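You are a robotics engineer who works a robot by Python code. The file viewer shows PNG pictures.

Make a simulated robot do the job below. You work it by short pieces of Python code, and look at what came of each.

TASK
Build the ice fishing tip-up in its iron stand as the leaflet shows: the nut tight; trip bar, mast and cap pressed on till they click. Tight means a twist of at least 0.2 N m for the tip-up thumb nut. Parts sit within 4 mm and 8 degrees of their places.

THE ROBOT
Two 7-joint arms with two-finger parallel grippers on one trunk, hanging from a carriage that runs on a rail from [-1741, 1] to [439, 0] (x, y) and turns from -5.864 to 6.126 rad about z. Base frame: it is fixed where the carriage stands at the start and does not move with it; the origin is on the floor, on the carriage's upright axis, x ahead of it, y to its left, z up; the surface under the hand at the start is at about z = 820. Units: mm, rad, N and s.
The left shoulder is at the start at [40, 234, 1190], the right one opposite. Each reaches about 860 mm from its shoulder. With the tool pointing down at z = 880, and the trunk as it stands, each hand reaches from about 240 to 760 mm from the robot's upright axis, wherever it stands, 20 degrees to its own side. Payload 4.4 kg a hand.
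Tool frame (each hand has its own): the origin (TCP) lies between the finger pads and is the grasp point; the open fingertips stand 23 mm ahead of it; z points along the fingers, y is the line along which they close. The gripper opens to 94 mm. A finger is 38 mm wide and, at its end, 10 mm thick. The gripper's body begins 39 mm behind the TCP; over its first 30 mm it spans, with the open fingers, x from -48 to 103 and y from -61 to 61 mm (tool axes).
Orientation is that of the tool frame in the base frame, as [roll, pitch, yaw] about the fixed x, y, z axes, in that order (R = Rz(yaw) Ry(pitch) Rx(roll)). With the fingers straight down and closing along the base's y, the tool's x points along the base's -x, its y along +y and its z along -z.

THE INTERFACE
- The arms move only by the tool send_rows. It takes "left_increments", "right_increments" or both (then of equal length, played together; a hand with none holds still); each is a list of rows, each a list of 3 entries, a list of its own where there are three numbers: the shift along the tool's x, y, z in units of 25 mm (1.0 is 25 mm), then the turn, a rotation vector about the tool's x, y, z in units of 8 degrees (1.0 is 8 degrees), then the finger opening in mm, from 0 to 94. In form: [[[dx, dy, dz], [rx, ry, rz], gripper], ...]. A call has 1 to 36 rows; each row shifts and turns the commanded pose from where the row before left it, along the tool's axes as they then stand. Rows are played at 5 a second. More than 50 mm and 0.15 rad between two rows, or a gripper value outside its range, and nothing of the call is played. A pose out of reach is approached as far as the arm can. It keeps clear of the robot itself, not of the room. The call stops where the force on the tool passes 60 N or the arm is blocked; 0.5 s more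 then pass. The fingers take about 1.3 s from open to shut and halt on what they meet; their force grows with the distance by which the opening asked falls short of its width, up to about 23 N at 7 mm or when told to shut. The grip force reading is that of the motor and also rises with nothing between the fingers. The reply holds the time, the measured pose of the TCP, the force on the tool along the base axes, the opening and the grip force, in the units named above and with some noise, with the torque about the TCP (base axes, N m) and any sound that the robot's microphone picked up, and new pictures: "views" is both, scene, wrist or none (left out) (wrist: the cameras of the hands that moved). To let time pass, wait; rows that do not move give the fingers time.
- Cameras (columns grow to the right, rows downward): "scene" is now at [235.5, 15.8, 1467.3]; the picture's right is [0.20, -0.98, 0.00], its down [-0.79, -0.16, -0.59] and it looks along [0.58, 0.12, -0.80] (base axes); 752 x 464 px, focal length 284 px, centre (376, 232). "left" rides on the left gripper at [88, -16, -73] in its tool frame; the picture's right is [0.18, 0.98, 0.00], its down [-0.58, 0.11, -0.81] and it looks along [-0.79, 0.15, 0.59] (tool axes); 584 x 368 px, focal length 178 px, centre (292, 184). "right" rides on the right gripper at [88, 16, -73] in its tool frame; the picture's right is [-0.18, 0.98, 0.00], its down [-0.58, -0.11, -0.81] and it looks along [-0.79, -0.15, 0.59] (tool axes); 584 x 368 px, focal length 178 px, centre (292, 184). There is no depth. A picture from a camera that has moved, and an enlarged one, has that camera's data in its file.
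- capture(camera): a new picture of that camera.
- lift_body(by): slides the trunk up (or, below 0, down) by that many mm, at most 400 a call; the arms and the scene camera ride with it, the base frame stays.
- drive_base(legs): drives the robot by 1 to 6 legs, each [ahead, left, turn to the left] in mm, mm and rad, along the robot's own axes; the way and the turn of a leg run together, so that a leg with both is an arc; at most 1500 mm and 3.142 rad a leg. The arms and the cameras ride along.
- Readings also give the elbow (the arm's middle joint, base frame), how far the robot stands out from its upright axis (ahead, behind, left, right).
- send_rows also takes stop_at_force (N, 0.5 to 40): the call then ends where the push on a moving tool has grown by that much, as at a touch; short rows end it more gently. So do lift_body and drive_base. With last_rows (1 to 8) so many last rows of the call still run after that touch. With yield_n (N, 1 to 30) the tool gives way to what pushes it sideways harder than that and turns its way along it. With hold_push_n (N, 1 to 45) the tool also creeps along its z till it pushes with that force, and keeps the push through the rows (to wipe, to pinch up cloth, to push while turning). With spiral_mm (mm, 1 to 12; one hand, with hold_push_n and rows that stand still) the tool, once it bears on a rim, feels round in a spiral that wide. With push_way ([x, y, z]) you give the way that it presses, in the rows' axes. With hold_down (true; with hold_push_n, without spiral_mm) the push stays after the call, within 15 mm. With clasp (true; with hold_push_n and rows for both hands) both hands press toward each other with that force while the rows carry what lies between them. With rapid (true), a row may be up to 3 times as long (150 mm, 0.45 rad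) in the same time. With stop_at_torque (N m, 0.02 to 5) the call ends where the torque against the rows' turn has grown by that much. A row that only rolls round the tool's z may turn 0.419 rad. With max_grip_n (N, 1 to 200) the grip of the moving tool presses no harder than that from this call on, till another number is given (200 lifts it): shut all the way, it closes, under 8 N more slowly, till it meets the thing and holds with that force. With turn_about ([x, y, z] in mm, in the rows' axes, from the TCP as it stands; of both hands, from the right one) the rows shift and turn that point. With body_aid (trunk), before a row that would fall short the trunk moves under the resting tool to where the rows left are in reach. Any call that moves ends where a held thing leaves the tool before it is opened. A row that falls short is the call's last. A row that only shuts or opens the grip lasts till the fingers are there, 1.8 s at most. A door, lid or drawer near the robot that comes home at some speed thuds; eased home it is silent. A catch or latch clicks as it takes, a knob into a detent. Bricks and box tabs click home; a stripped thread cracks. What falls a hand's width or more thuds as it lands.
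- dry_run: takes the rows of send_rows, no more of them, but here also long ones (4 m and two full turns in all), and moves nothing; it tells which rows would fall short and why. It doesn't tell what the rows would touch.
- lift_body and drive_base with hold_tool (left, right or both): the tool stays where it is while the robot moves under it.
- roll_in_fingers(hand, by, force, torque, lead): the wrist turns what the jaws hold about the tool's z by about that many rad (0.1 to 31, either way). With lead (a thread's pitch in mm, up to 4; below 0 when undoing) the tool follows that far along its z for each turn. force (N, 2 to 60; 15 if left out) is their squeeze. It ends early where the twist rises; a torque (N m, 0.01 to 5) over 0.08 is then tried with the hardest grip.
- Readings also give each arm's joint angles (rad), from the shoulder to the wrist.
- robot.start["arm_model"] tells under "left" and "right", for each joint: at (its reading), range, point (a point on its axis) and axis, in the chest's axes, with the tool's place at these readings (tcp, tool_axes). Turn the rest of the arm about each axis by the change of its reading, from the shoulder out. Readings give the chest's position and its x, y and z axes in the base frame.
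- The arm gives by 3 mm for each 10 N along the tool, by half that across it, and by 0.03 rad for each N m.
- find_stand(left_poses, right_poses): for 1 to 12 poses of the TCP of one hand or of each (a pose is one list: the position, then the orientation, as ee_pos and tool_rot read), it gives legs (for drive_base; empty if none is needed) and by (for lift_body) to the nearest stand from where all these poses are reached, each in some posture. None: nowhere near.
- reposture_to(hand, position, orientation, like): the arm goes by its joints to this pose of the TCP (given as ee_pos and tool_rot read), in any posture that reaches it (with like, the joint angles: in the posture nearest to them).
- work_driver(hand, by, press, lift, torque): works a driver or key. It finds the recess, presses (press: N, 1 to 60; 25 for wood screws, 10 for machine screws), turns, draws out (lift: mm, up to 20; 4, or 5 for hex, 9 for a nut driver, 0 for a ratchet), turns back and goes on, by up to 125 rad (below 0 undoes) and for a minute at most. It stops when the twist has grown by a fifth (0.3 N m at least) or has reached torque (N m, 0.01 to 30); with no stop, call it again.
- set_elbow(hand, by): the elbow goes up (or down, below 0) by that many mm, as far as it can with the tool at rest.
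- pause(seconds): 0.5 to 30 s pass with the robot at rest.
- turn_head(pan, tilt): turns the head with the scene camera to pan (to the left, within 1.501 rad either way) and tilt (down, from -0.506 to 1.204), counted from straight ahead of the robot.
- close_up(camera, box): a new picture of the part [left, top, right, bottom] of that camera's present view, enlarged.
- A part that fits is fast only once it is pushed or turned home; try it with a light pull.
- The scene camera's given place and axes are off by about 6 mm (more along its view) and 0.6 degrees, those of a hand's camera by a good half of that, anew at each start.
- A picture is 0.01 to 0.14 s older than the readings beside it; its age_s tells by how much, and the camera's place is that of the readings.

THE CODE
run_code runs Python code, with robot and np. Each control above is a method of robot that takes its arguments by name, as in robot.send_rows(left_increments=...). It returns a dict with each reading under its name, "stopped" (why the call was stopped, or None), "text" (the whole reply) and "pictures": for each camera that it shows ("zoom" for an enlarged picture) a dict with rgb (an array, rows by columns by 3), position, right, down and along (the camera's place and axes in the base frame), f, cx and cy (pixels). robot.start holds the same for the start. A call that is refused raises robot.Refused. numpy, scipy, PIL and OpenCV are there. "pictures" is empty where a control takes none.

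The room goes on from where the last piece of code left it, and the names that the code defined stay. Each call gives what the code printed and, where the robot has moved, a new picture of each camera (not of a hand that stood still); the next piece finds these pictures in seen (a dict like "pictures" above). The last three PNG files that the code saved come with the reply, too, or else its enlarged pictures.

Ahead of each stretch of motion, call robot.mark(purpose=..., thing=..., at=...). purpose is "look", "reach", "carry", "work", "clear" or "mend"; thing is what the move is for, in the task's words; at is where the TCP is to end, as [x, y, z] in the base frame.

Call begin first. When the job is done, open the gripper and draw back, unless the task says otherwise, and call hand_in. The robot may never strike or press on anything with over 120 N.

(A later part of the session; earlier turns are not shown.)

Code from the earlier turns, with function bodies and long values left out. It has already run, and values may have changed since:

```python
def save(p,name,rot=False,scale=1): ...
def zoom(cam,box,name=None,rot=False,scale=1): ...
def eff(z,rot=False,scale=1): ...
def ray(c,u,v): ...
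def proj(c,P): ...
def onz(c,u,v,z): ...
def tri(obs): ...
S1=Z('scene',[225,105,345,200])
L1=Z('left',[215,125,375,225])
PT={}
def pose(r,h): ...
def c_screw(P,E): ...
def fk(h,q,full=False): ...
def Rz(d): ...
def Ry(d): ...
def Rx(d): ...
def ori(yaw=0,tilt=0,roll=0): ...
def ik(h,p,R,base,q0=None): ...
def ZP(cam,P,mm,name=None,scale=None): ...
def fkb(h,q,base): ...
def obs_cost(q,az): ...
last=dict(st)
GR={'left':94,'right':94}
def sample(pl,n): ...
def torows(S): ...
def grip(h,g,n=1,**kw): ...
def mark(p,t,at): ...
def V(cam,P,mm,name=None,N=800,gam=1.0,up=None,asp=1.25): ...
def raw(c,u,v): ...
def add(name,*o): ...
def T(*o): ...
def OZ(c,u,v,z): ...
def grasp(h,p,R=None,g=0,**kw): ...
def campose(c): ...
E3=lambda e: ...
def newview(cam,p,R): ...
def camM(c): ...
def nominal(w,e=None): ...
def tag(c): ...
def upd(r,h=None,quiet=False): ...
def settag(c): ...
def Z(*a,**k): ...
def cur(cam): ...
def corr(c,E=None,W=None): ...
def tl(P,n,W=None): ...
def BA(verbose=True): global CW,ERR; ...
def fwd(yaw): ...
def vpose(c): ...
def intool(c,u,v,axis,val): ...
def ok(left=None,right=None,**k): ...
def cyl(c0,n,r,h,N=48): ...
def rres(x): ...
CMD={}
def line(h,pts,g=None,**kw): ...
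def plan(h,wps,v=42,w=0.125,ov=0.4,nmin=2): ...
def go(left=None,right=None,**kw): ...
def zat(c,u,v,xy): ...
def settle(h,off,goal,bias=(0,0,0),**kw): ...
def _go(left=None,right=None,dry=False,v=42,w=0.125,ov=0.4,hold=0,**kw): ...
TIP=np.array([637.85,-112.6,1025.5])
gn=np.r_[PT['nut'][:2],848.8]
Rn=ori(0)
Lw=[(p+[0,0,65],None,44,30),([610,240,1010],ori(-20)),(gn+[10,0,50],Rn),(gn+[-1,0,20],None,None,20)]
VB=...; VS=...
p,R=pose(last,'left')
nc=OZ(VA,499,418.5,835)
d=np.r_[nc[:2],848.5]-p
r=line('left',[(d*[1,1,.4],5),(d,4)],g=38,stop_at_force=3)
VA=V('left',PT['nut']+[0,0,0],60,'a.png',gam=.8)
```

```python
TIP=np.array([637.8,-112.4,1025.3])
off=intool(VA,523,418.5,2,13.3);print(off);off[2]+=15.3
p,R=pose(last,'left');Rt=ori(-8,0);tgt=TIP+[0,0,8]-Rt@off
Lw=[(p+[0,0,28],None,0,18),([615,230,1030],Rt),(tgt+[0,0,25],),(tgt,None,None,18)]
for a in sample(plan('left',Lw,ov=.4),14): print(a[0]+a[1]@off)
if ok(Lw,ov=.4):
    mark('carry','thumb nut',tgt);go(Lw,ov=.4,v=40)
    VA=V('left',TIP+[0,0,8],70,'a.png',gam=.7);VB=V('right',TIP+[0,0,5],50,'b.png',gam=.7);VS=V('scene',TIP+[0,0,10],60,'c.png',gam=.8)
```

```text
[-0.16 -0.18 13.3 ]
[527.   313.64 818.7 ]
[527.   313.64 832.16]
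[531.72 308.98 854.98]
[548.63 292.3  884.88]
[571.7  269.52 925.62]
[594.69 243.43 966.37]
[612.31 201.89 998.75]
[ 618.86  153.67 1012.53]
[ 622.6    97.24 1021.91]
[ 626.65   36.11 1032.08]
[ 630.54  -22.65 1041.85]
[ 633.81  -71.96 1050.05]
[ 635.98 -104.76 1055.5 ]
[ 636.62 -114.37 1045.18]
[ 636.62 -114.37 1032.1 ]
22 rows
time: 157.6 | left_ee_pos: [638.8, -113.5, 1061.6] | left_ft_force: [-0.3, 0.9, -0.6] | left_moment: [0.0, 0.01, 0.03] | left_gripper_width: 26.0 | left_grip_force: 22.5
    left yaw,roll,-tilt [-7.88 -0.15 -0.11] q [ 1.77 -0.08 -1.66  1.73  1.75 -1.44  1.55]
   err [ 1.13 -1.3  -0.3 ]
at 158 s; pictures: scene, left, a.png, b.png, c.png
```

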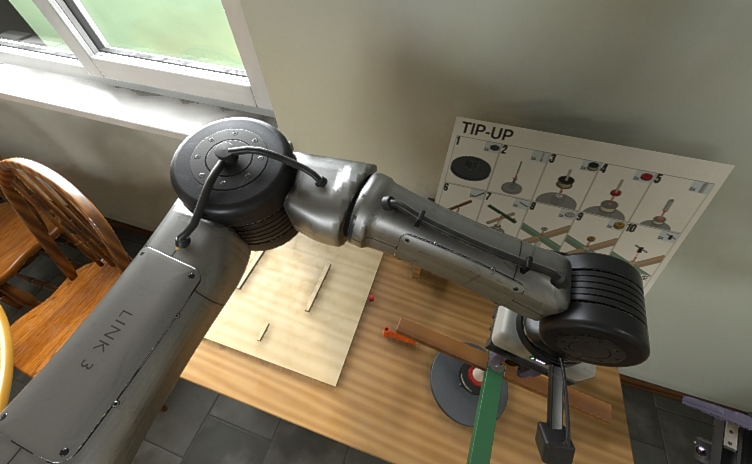

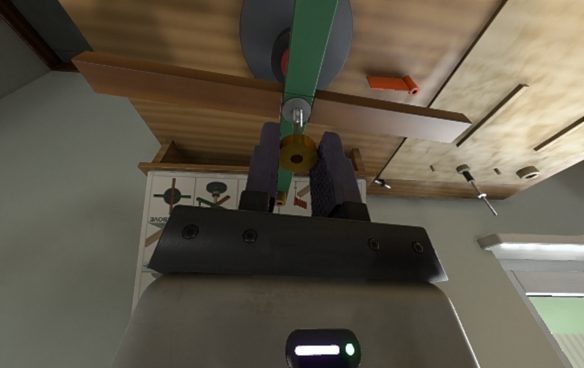

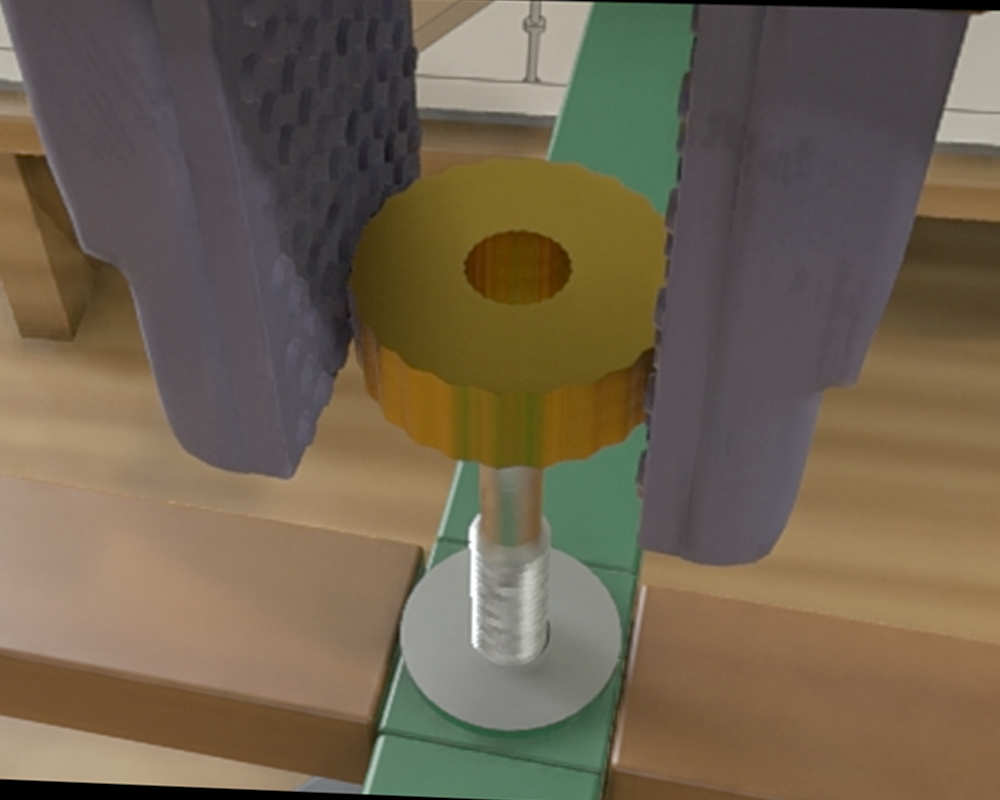

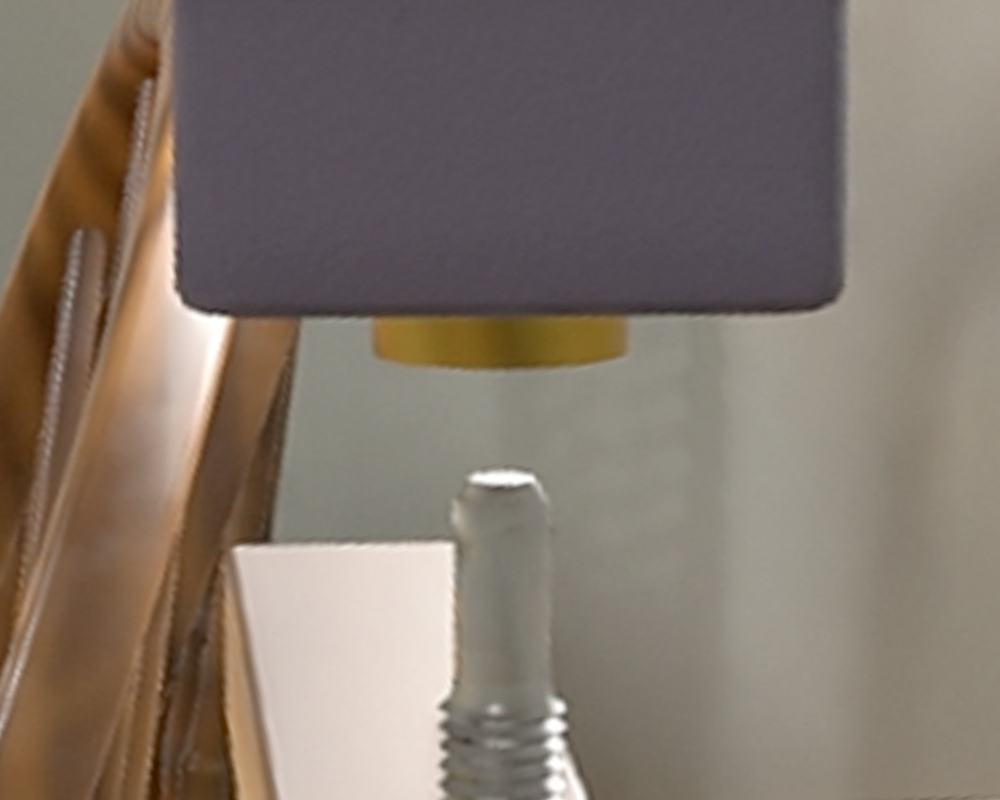

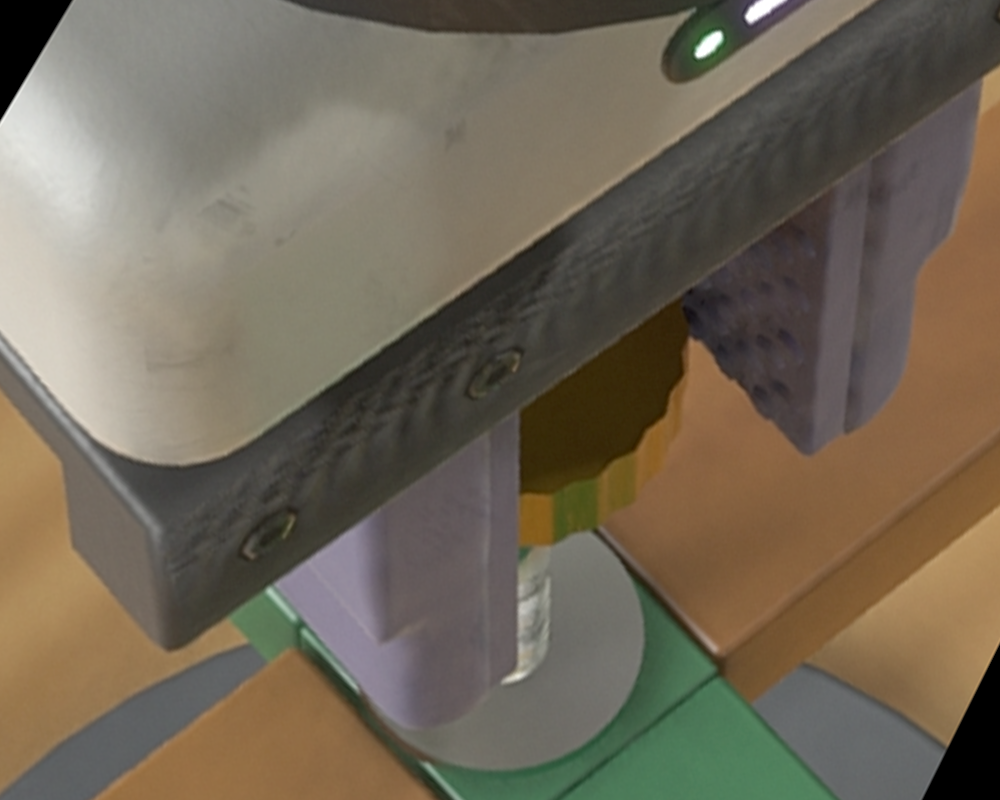

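```python
p,R=pose(last,'left');print(zat(VB,501,348,TIP));NB=p[2]-zat(VB,501,348,TIP)[2]
mark('carry','thumb nut',p+[0,.4,-23])
line('left',[([.05,.4,-6],3),([.05,.4,-19],3.3),([.05,.4,-42],1.5)],stop_at_force=3)
print('nut bottom',pose(last,'left')[0][2]-NB)
VA=V('left',TIP+[0,0,-10],70,'a.png',gam=.7);VB=V('right',TIP+[0,0,-20],50,'b.png',gam=.7)
```

```text
[ 637.86 -112.41 1033.59]
time: 162.3 | left_ee_pos: [638.2, -111.6, 1025.3] | left_ft_force: [-0.5, 0.2, 1.0] | left_moment: [0.06, 0.01, 0.02] | left_gripper_width: 26.0 | left_grip_force: 22.7 | stopped in row 21 (left hand): the force on the tool changed by as much as was asked; the commanded pose now lies on the row's line, as far along as the tool got
    left yaw,roll,-tilt [-7.88 -0.09  0.  ] q [ 1.73 -0.09 -1.72  1.73  1.7  -1.38  1.56]
   moved [ -0.6   1.9 -36.3] stopped: stopped in row 21 (left hand): the force on the tool changed by as much as was asked; the commanded pose now lies on the row's line, as far along as the tool got
nut bottom 997.2897787803054
at 162 s; pictures: scene, left, a.png, b.png
```

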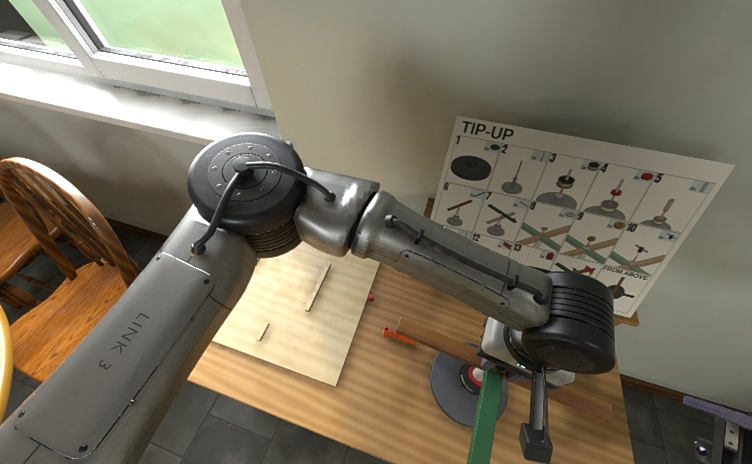

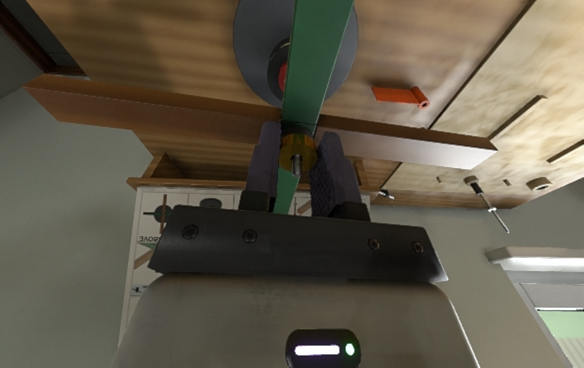

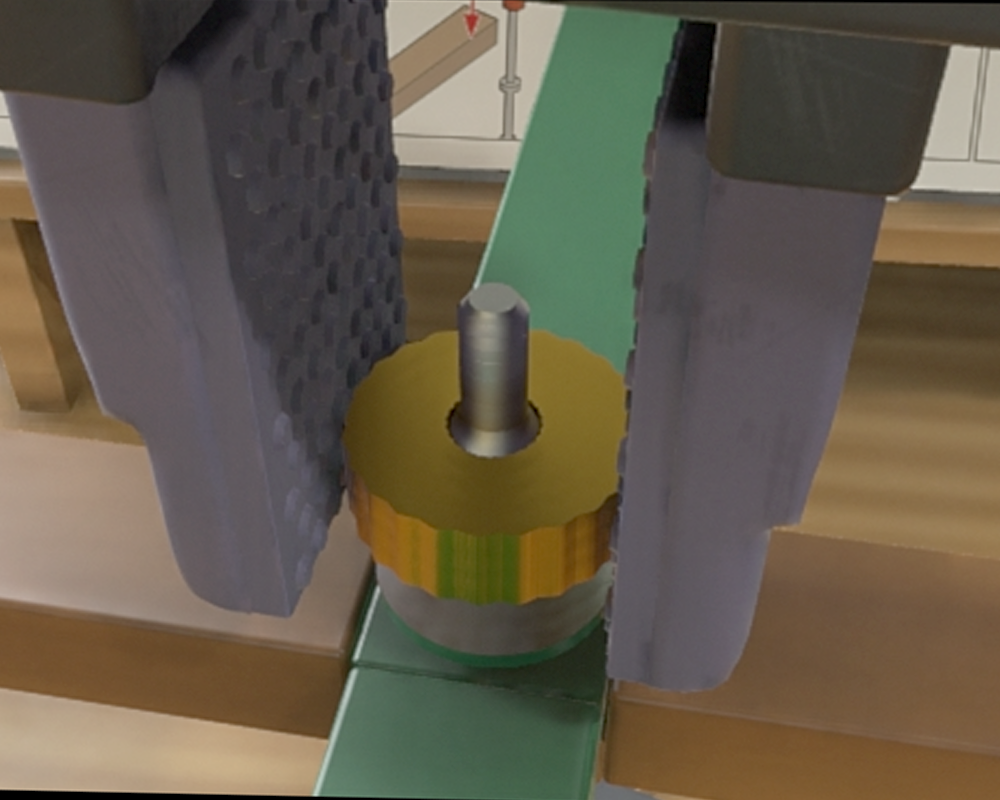

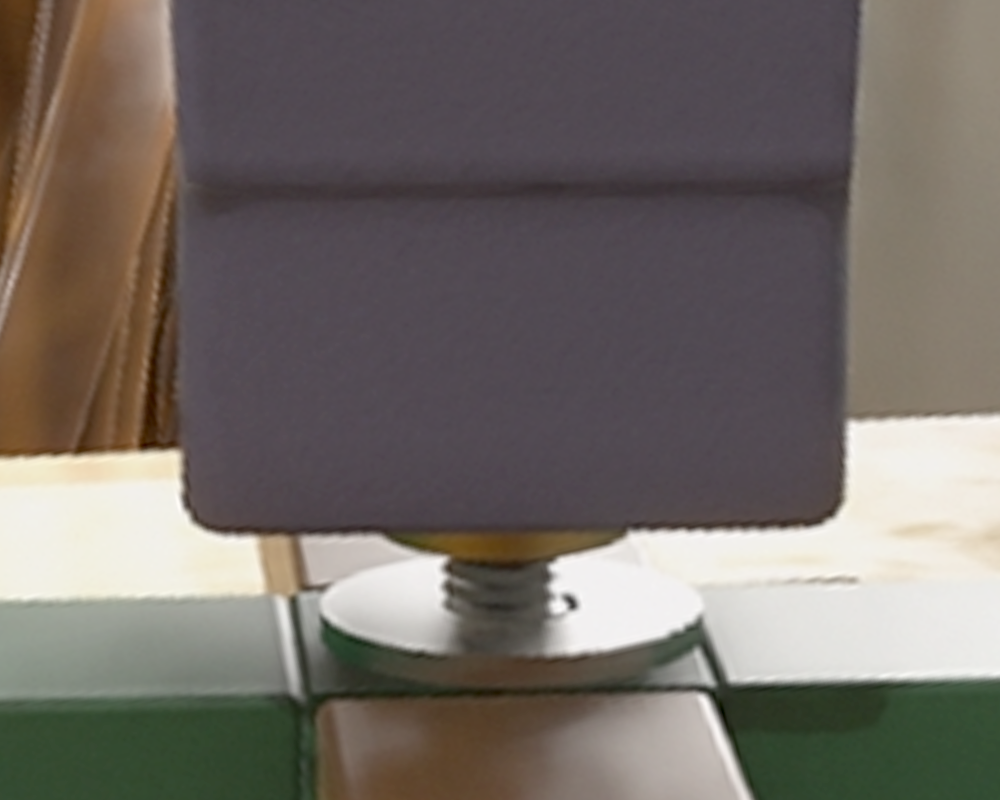

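```python
p,R=pose(last,'left');mark('work','thumb nut',p+[0,0,-5.3])
r=robot.roll_in_fingers(hand='left',by=12.6,force=15,torque=0.3,lead=1.25);upd(r,'left');CMD.clear();GR['left']=last['left_gripper_width']
VA=V('left',TIP+[0,0,-10],70,'a.png',gam=.7);VB=V('right',TIP+[0,0,-20],50,'b.png',gam=.7)
```

```text
time: 188.1 | left_ee_pos: [638.7, -112.9, 1023.0] | left_ft_force: [-0.6, -0.7, 0.6] | left_mean force: [0.14, -0.26, 0.12] | left_moment: [0.01, 0.03, 0.0] | left_gripper_width: 40.9 | left_grip_force: 0.0 | fingers rolled: 12.601 | strokes: 5
    left yaw,roll,-tilt [169.69  -0.21  -0.06] q [ 1.42 -0.09 -1.45  1.72  1.45 -1.73 -1.63]
at 188 s; pictures: scene, left, a.png, b.png
```

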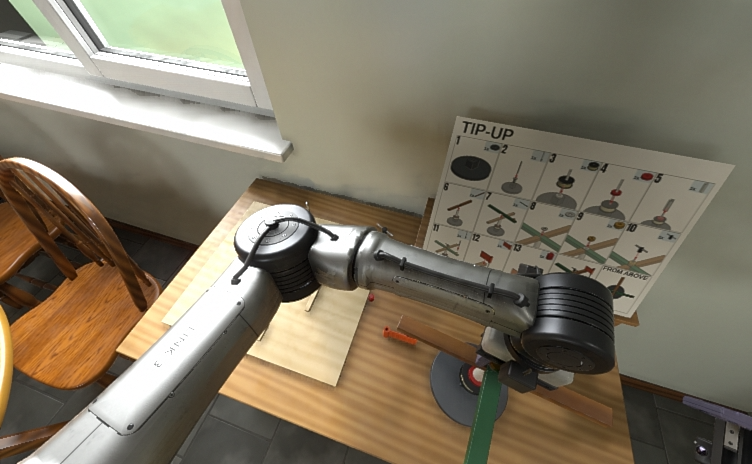

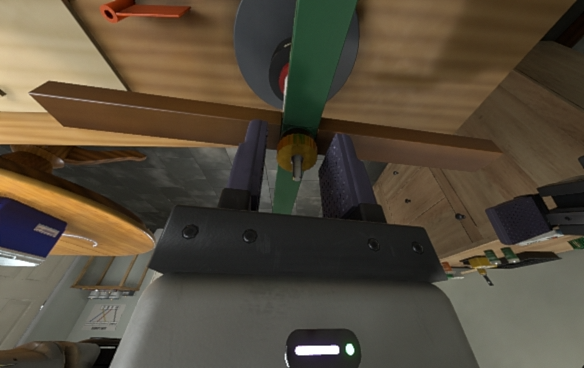

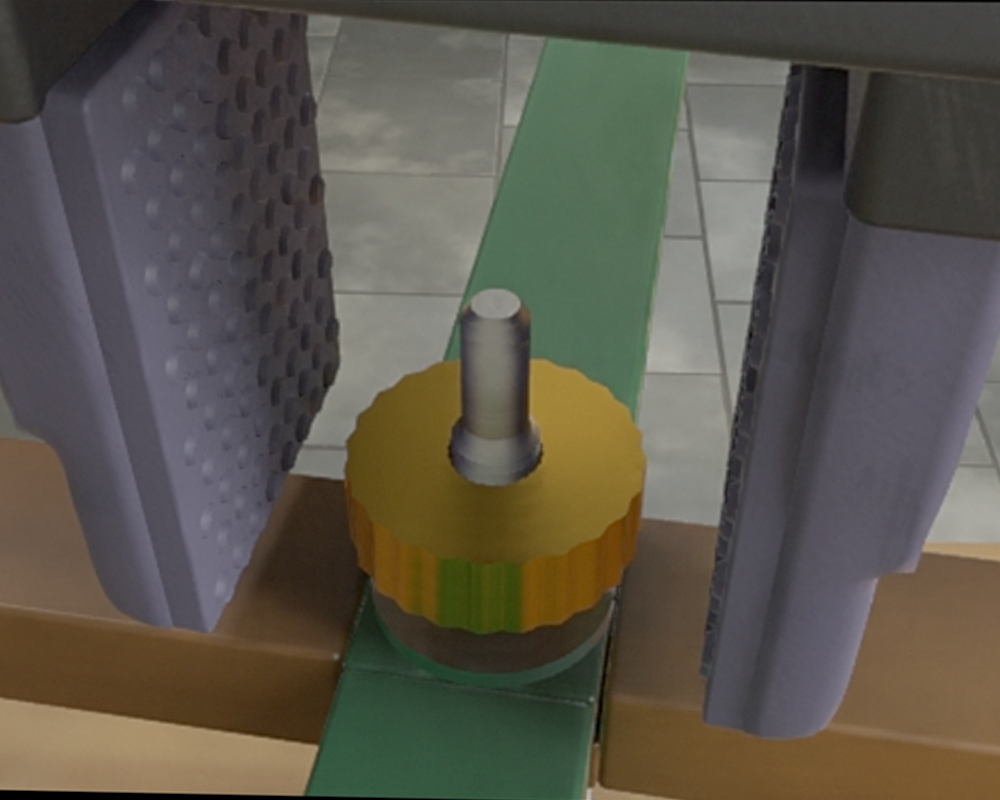

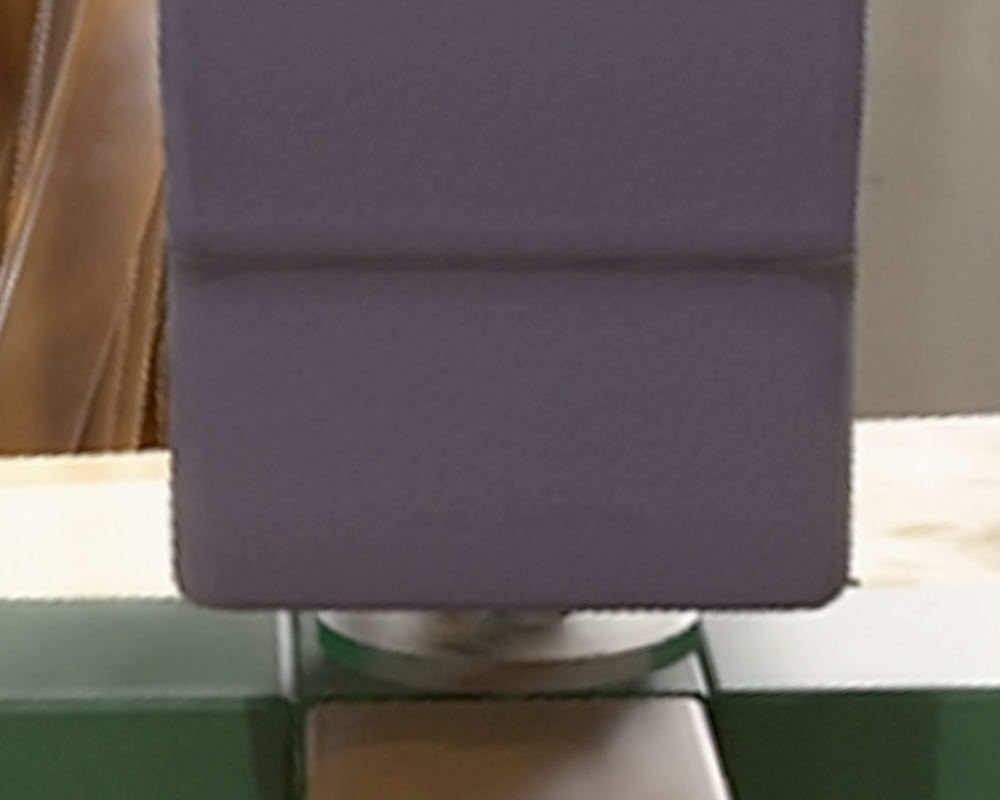

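```python
r=robot.roll_in_fingers(hand='left',by=20,force=15,torque=0.3,lead=1.25);upd(r,'left');GR['left']=last['left_gripper_width'];print(r['text'][-700:])
VA=V('left',TIP+[0,0,-10],70,'a.png',gam=.7);VB=V('right',TIP+[0,0,-20],50,'b.png',gam=.7);VC=V('right',TIP+[0,0,-100],230,'c.png',gam=.7)
```

```text
time: 238.6 | left_ee_pos: [635.8, -112.6, 1020.4] | left_ft_force: [-0.3, -0.6, 0.7] | left_mean force: [0.47, -0.2, 0.23] | left_moment: [0.02, -0.03, 0.01] | left_gripper_width: 40.6 | left_grip_force: 0.1 | fingers rolled: 14.643 | strokes: 8 | stopped: the twist at the wrist rose to the torque asked for
    left yaw,roll,-tilt [-68.33   0.09  -0.11] q [ 1.25 -0.12 -1.3   1.73  1.28 -1.92  0.46]
_ee_pos: [597.7, -351.8, 1029.5]
right_tool_rot: [0.905, -1.085, -2.516]
right_ft_force: [0.2, 0.1, -0.2]
right_mean force: [0.22, 0.05, 0.11]
right_moment: [-0.01, 0.01, -0.02]
right_gripper_width: 93.8
right_grip_force: 0.1
right_joint angles: [0.445, 1.648, -1.166, 1.957, 0.305, 1.401, -2.773]
right_elbow: [372.9, -603.0, 1194.3]
trunk travel left (down, up): [-407.0, 363.0]
robot x, y, heading: [259.8, 0.9, 0.1]
stands out: [462.0, 94.0, 298.0, 674.0]
chest position: [259.6, -1.0, 1189.4]
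chest axes: [[0.9949, 0.1006, 0.0], [-0.1006, 0.9949, 0.0], [0.0, 0.0, 1.0]]
head pan, tilt: [0.206, 0.934]
fingers rolled: 14.643
strokes: 8
stopped: the twist at the wrist rose to the torque asked for
at 239 s; pictures: scene, left, a.png, b.png, c.png
```

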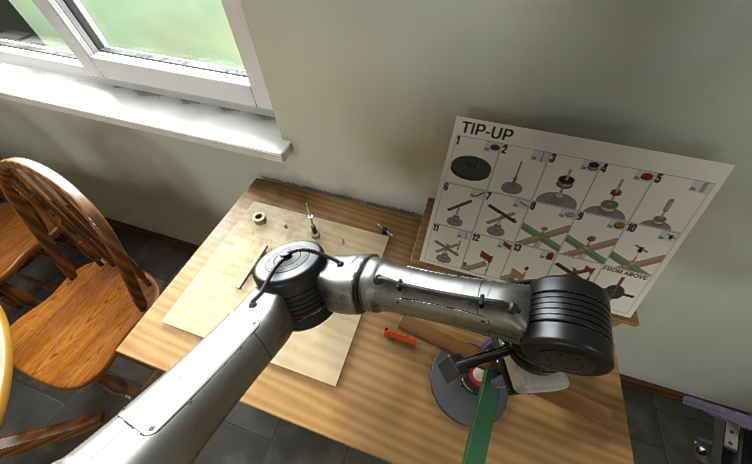

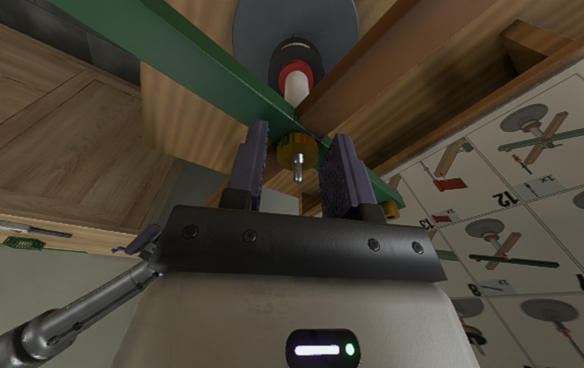

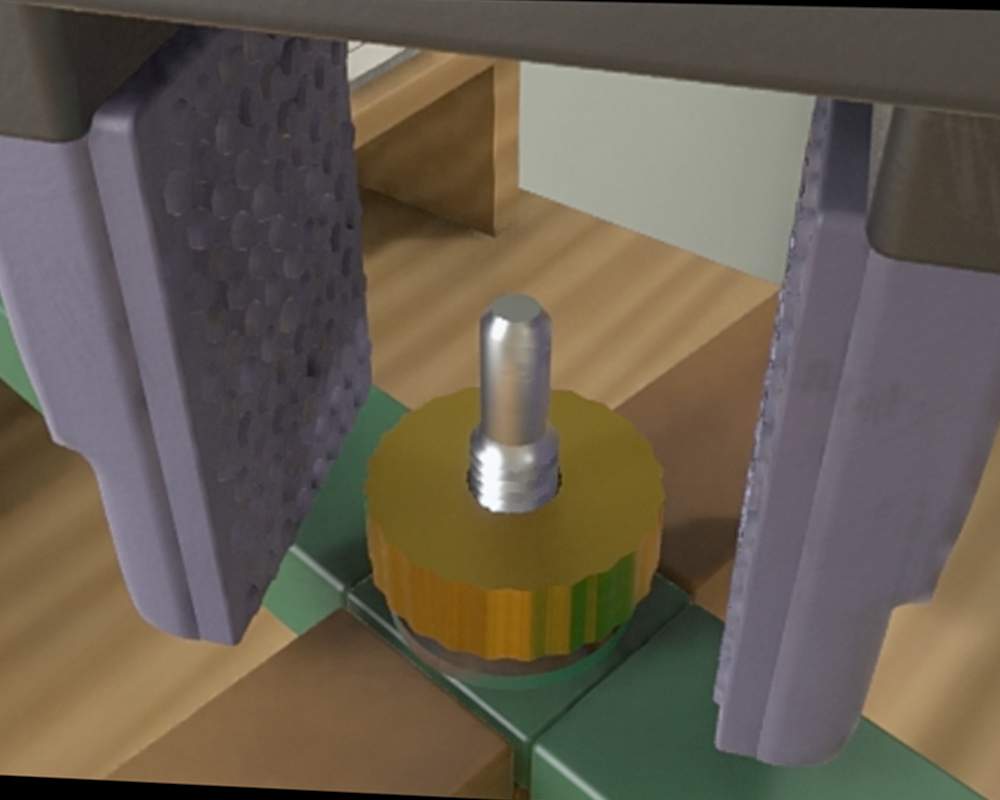

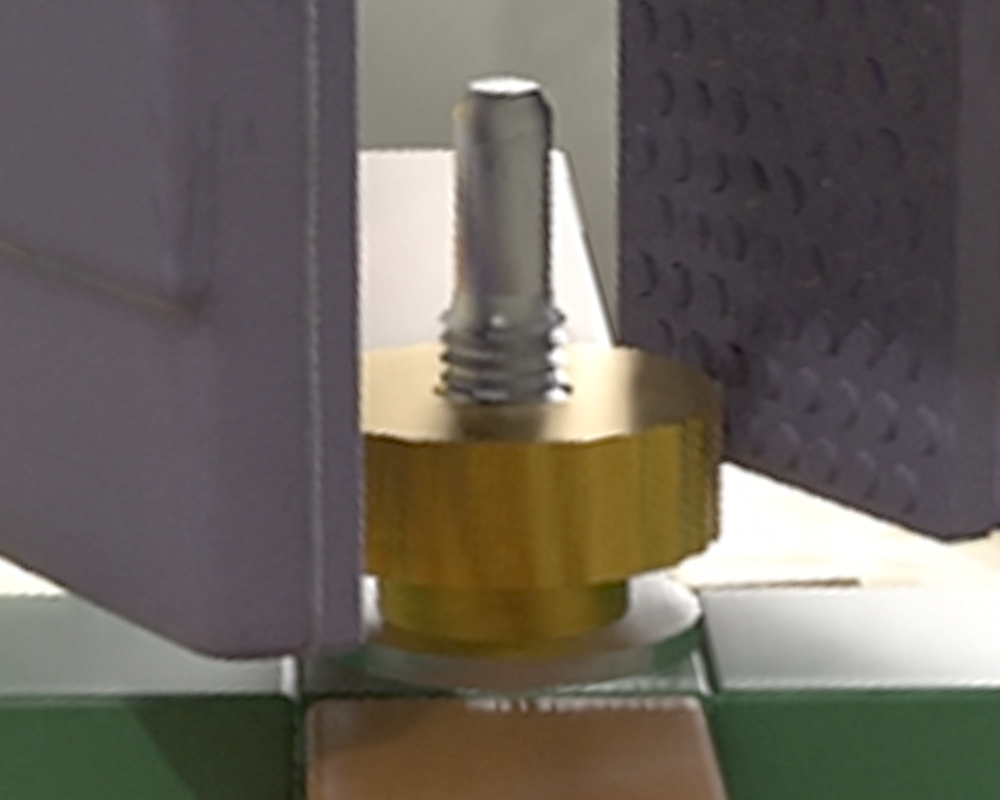

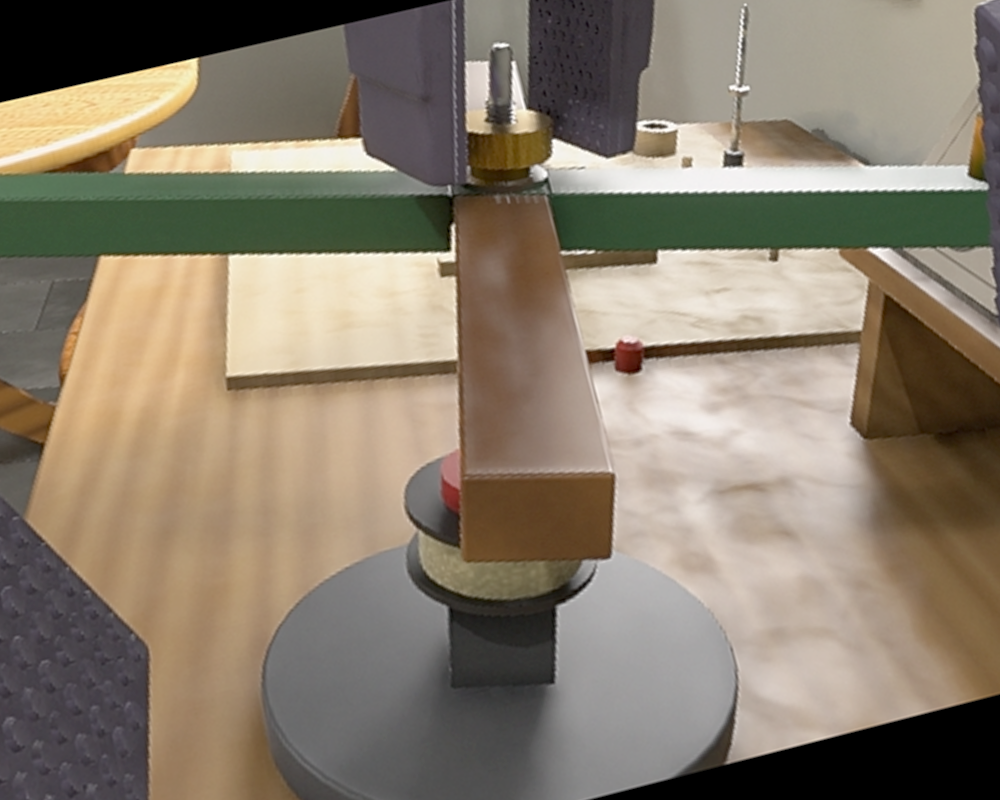

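```python
print(PT['trip'],PT['trip_a'],PT['trip_b'],PT['board_fr'])
dt=PT['trip_a']-PT['trip_b'];yt=np.degrees(np.arctan2(dt[1],dt[0]));print(yt,'wall',T((S1,437,238),(L1,304,121)))
p,R=pose(last,'left');gt=np.r_[PT['trip'][:2],852.5];Rt=ori(yt-180)
Lw=[(p+[0,0,70],None,36,30),([800,165,1050],ori(-100)),(gt+[0,0,95],Rt),(gt+[0,0,22],None,None,22)]
for a in sample(plan('left',Lw,ov=.4),14): print(a[0],a[0]+a[1]@[118,-16,-78])
print(ok(Lw,ov=.4))
```

```text
[940.24 151.18 841.11] [953.39 177.69 836.96] [926.73 124.53 837.49] [928.69 134.58 827.44]
63.36262439983106 wall (array([1054.59,  613.77,  806.62]), array([1.04, 1.04]))
[ 635.8 -112.6 1020.4] [ 577.19   -8.75 1098.14]
[ 635.8  -112.6  1037.89] [ 577.19   -8.75 1115.63]
[ 636.03 -112.21 1070.87] [ 577.5    -8.31 1148.61]
[ 646.76  -94.08 1087.61] [ 592.02   11.86 1165.37]
[ 669.92  -54.92 1082.01] [ 623.62   54.93 1159.81]
[ 700.58   -3.08 1074.46] [ 665.87  110.93 1152.31]
[ 733.81   53.1  1066.28] [ 712.08  170.25 1144.19]
[ 764.69  105.3  1058.69] [ 755.25  224.04 1136.64]
[ 796.9   144.32 1046.58] [ 799.05  263.39 1124.57]
[ 840.64  160.33 1020.11] [ 855.3   278.5  1098.11]
[883.64 156.76 988.87] [ 908.8   273.15 1066.87]
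[921.61 153.01 960.59] [ 955.84  267.07 1038.59]
[940.05 151.19 925.4 ] [ 978.6   263.86 1003.4 ]
[940.24 151.18 891.83] [978.85 263.82 969.83]
[940.24 151.18 874.5 ] [978.85 263.82 952.5 ]
True
at 239 s; pictures: scene
```

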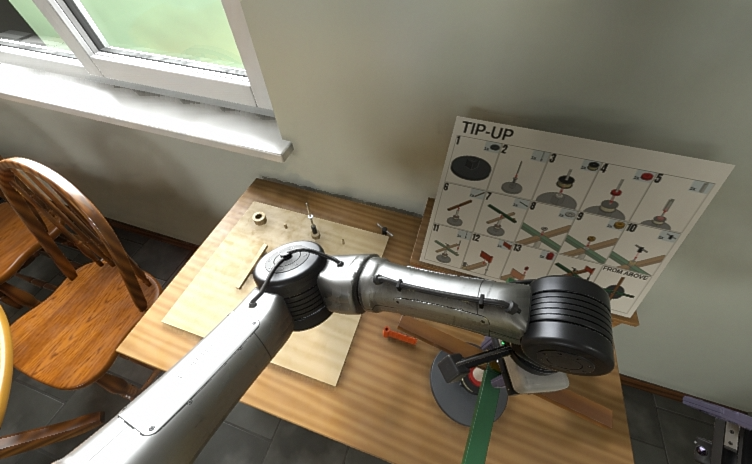

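```python
mark('reach','trip bar',gt);go(Lw,ov=.4,max_grip_n=200)
VA=V('left',PT['trip']+[0,0,0],90,'a.png',gam=.7);VB=V('right',TIP+[0,0,-20],50,'b.png',gam=.7);VS=V('scene',TIP+[40,0,-30],260,'c.png',gam=.8,asp=1.5,N=900)
```

```text
23 rows
time: 243.6 | left_ee_pos: [940.7, 149.8, 874.9] | left_ft_force: [-0.6, 0.7, 0.9] | left_moment: [-0.01, 0.02, -0.01] | left_gripper_width: 35.7 | left_grip_force: 0.0
    left yaw,roll,-tilt [-116.8    -0.09   -0.06] q [ 1.32  0.04 -1.49  0.58  1.37 -1.41 -1.59]
   err [ 0.46 -1.38  0.4 ]
at 244 s; pictures: scene, left, a.png, b.png, c.png
```

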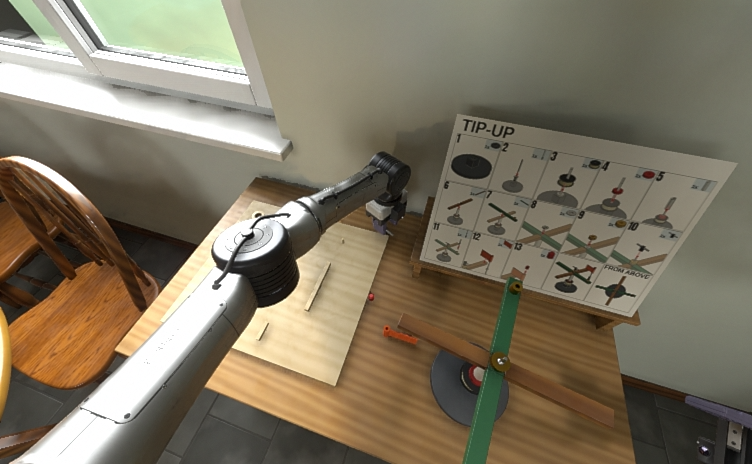

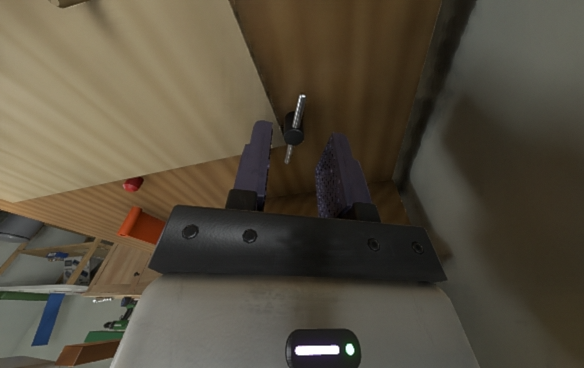

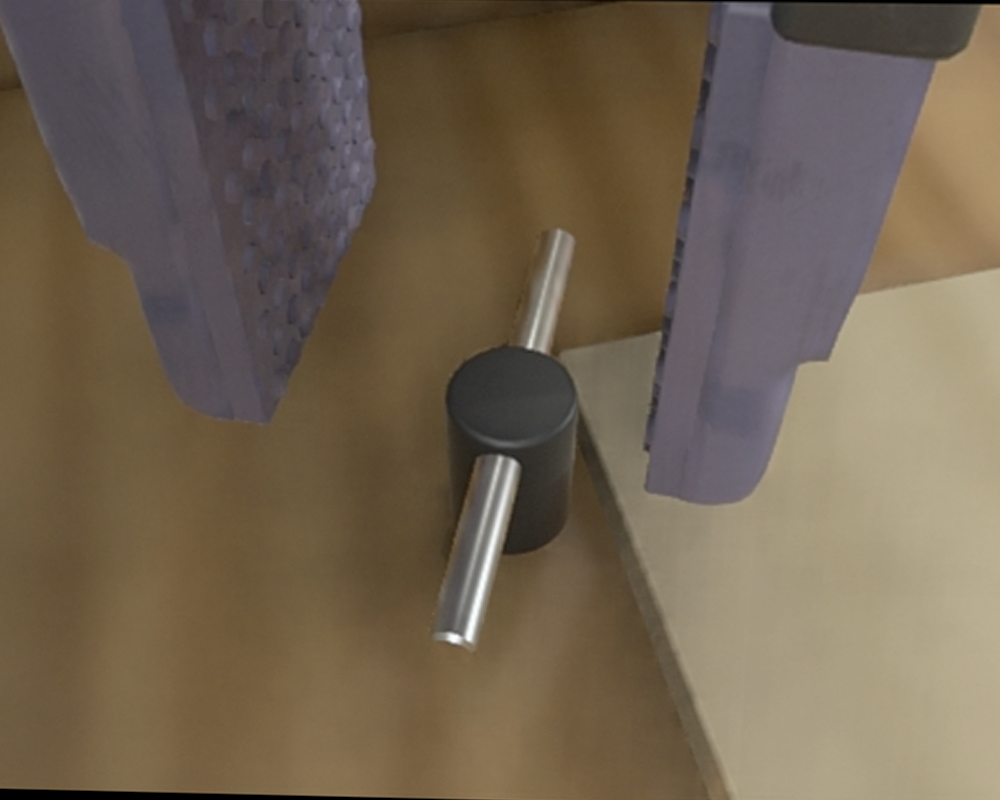

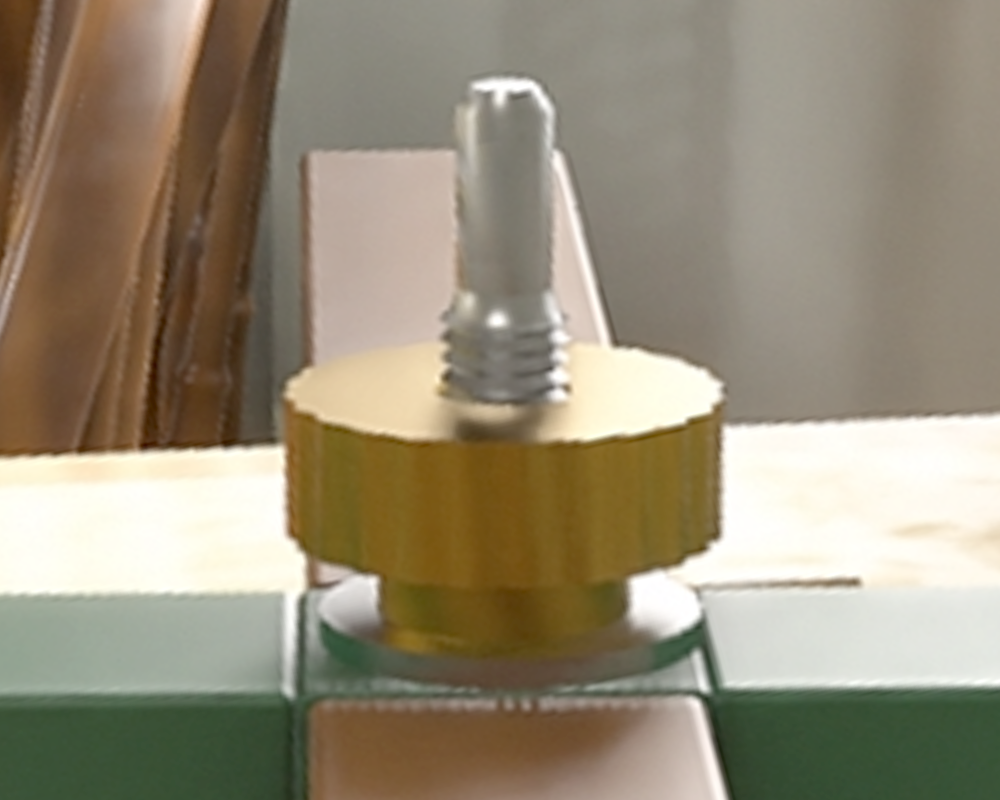

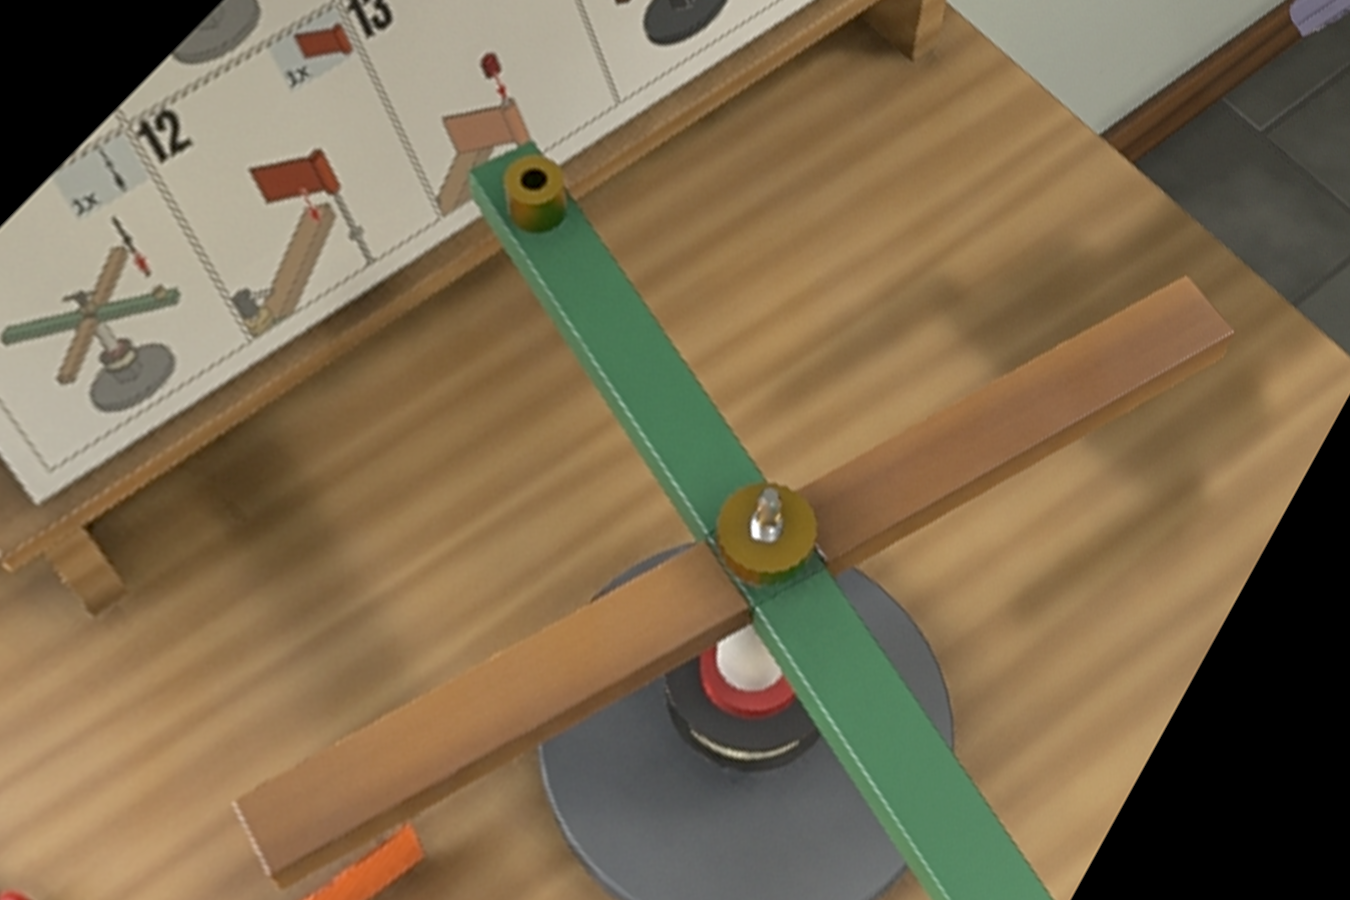

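```python
print('tip',T((VS,769,494),(VB,505,86)),last['chest position'])
SOCK=OZ(VS,534,179,1006.5);nt_=OZ(VS,767,527,1006.5);YG=np.degrees(np.arctan2(*(SOCK-nt_)[1::-1]));print(SOCK,nt_,YG,np.linalg.norm(SOCK-nt_))
dd=OZ(VS,234,803,990)-OZ(VS,1187,276,990);print('brown',np.degrees(np.arctan2(dd[1],dd[0])))
dd=OZ(VS,531,141,990)-OZ(VS,1054,898,990);print('green',np.degrees(np.arctan2(dd[1],dd[0])))
VCAP=V('left',PT['cap']+[0,0,-6],45,'c.png',gam=.7)
p,R=pose(last,'left');tc=OZ(VA,512,394,841.3);print(tc,R.T@(tc-p),'board corner',OZ(VA,557,354,827.6));dd=OZ(VA,454,642,837.3)-OZ(VA,558,240,837.3);print('bar',np.degrees(np.arctan2(dd[1],dd[0])))
d=np.r_[tc[:2],852.7]-p
r=line('left',[(d*[1,1,.4],5),(d,3.5)],g=28,stop_at_force=3)
if not r['stopped']: grip('left',0,2)
VA=V('left',PT['trip'],70,'a.png',gam=.7)
```

```text
tip (array([ 638.79, -113.48, 1025.71]), array([0.92, 0.92])) [258.5, 0.6, 1185.2]
[ 772.53 -134.17 1006.5 ] [ 638.86 -113.38 1006.5 ] -8.840197539419114 135.27059671573573
brown 81.8173896938002
green -8.343664831262336
[938.75 150.82 841.3 ] [ 0.06 -2.14 33.6 ] board corner [928.27 134.75 827.6 ]
bar 63.748181531355335
time: 245.3 | left_ee_pos: [938.1, 149.7, 852.5] | left_ft_force: [-0.3, 0.5, 0.4] | left_moment: [0.03, -0.03, 0.02] | left_gripper_width: 28.1 | left_grip_force: 0.1
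    left yaw,roll,-tilt [-116.8    -0.09   -0.06] q [ 1.29  0.02 -1.5   0.52  1.38 -1.36 -1.63]
   moved [ -2.6  -0.1 -22.4] stopped: None
time: 246.2 | left_ee_pos: [938.0, 150.0, 852.5] | left_ft_force: [-0.4, 1.1, 1.2] | left_mean force: [-0.06, -0.15, 0.22] | left_moment: [0.0, -0.01, -0.02] | left_gripper_width: 13.9 | left_grip_force: 23.4
    left yaw,roll,-tilt [-116.8    -0.09   -0.06] q [ 1.29  0.02 -1.5   0.52  1.38 -1.36 -1.63]
at 246 s; pictures: scene, left, c.png, a.png
```

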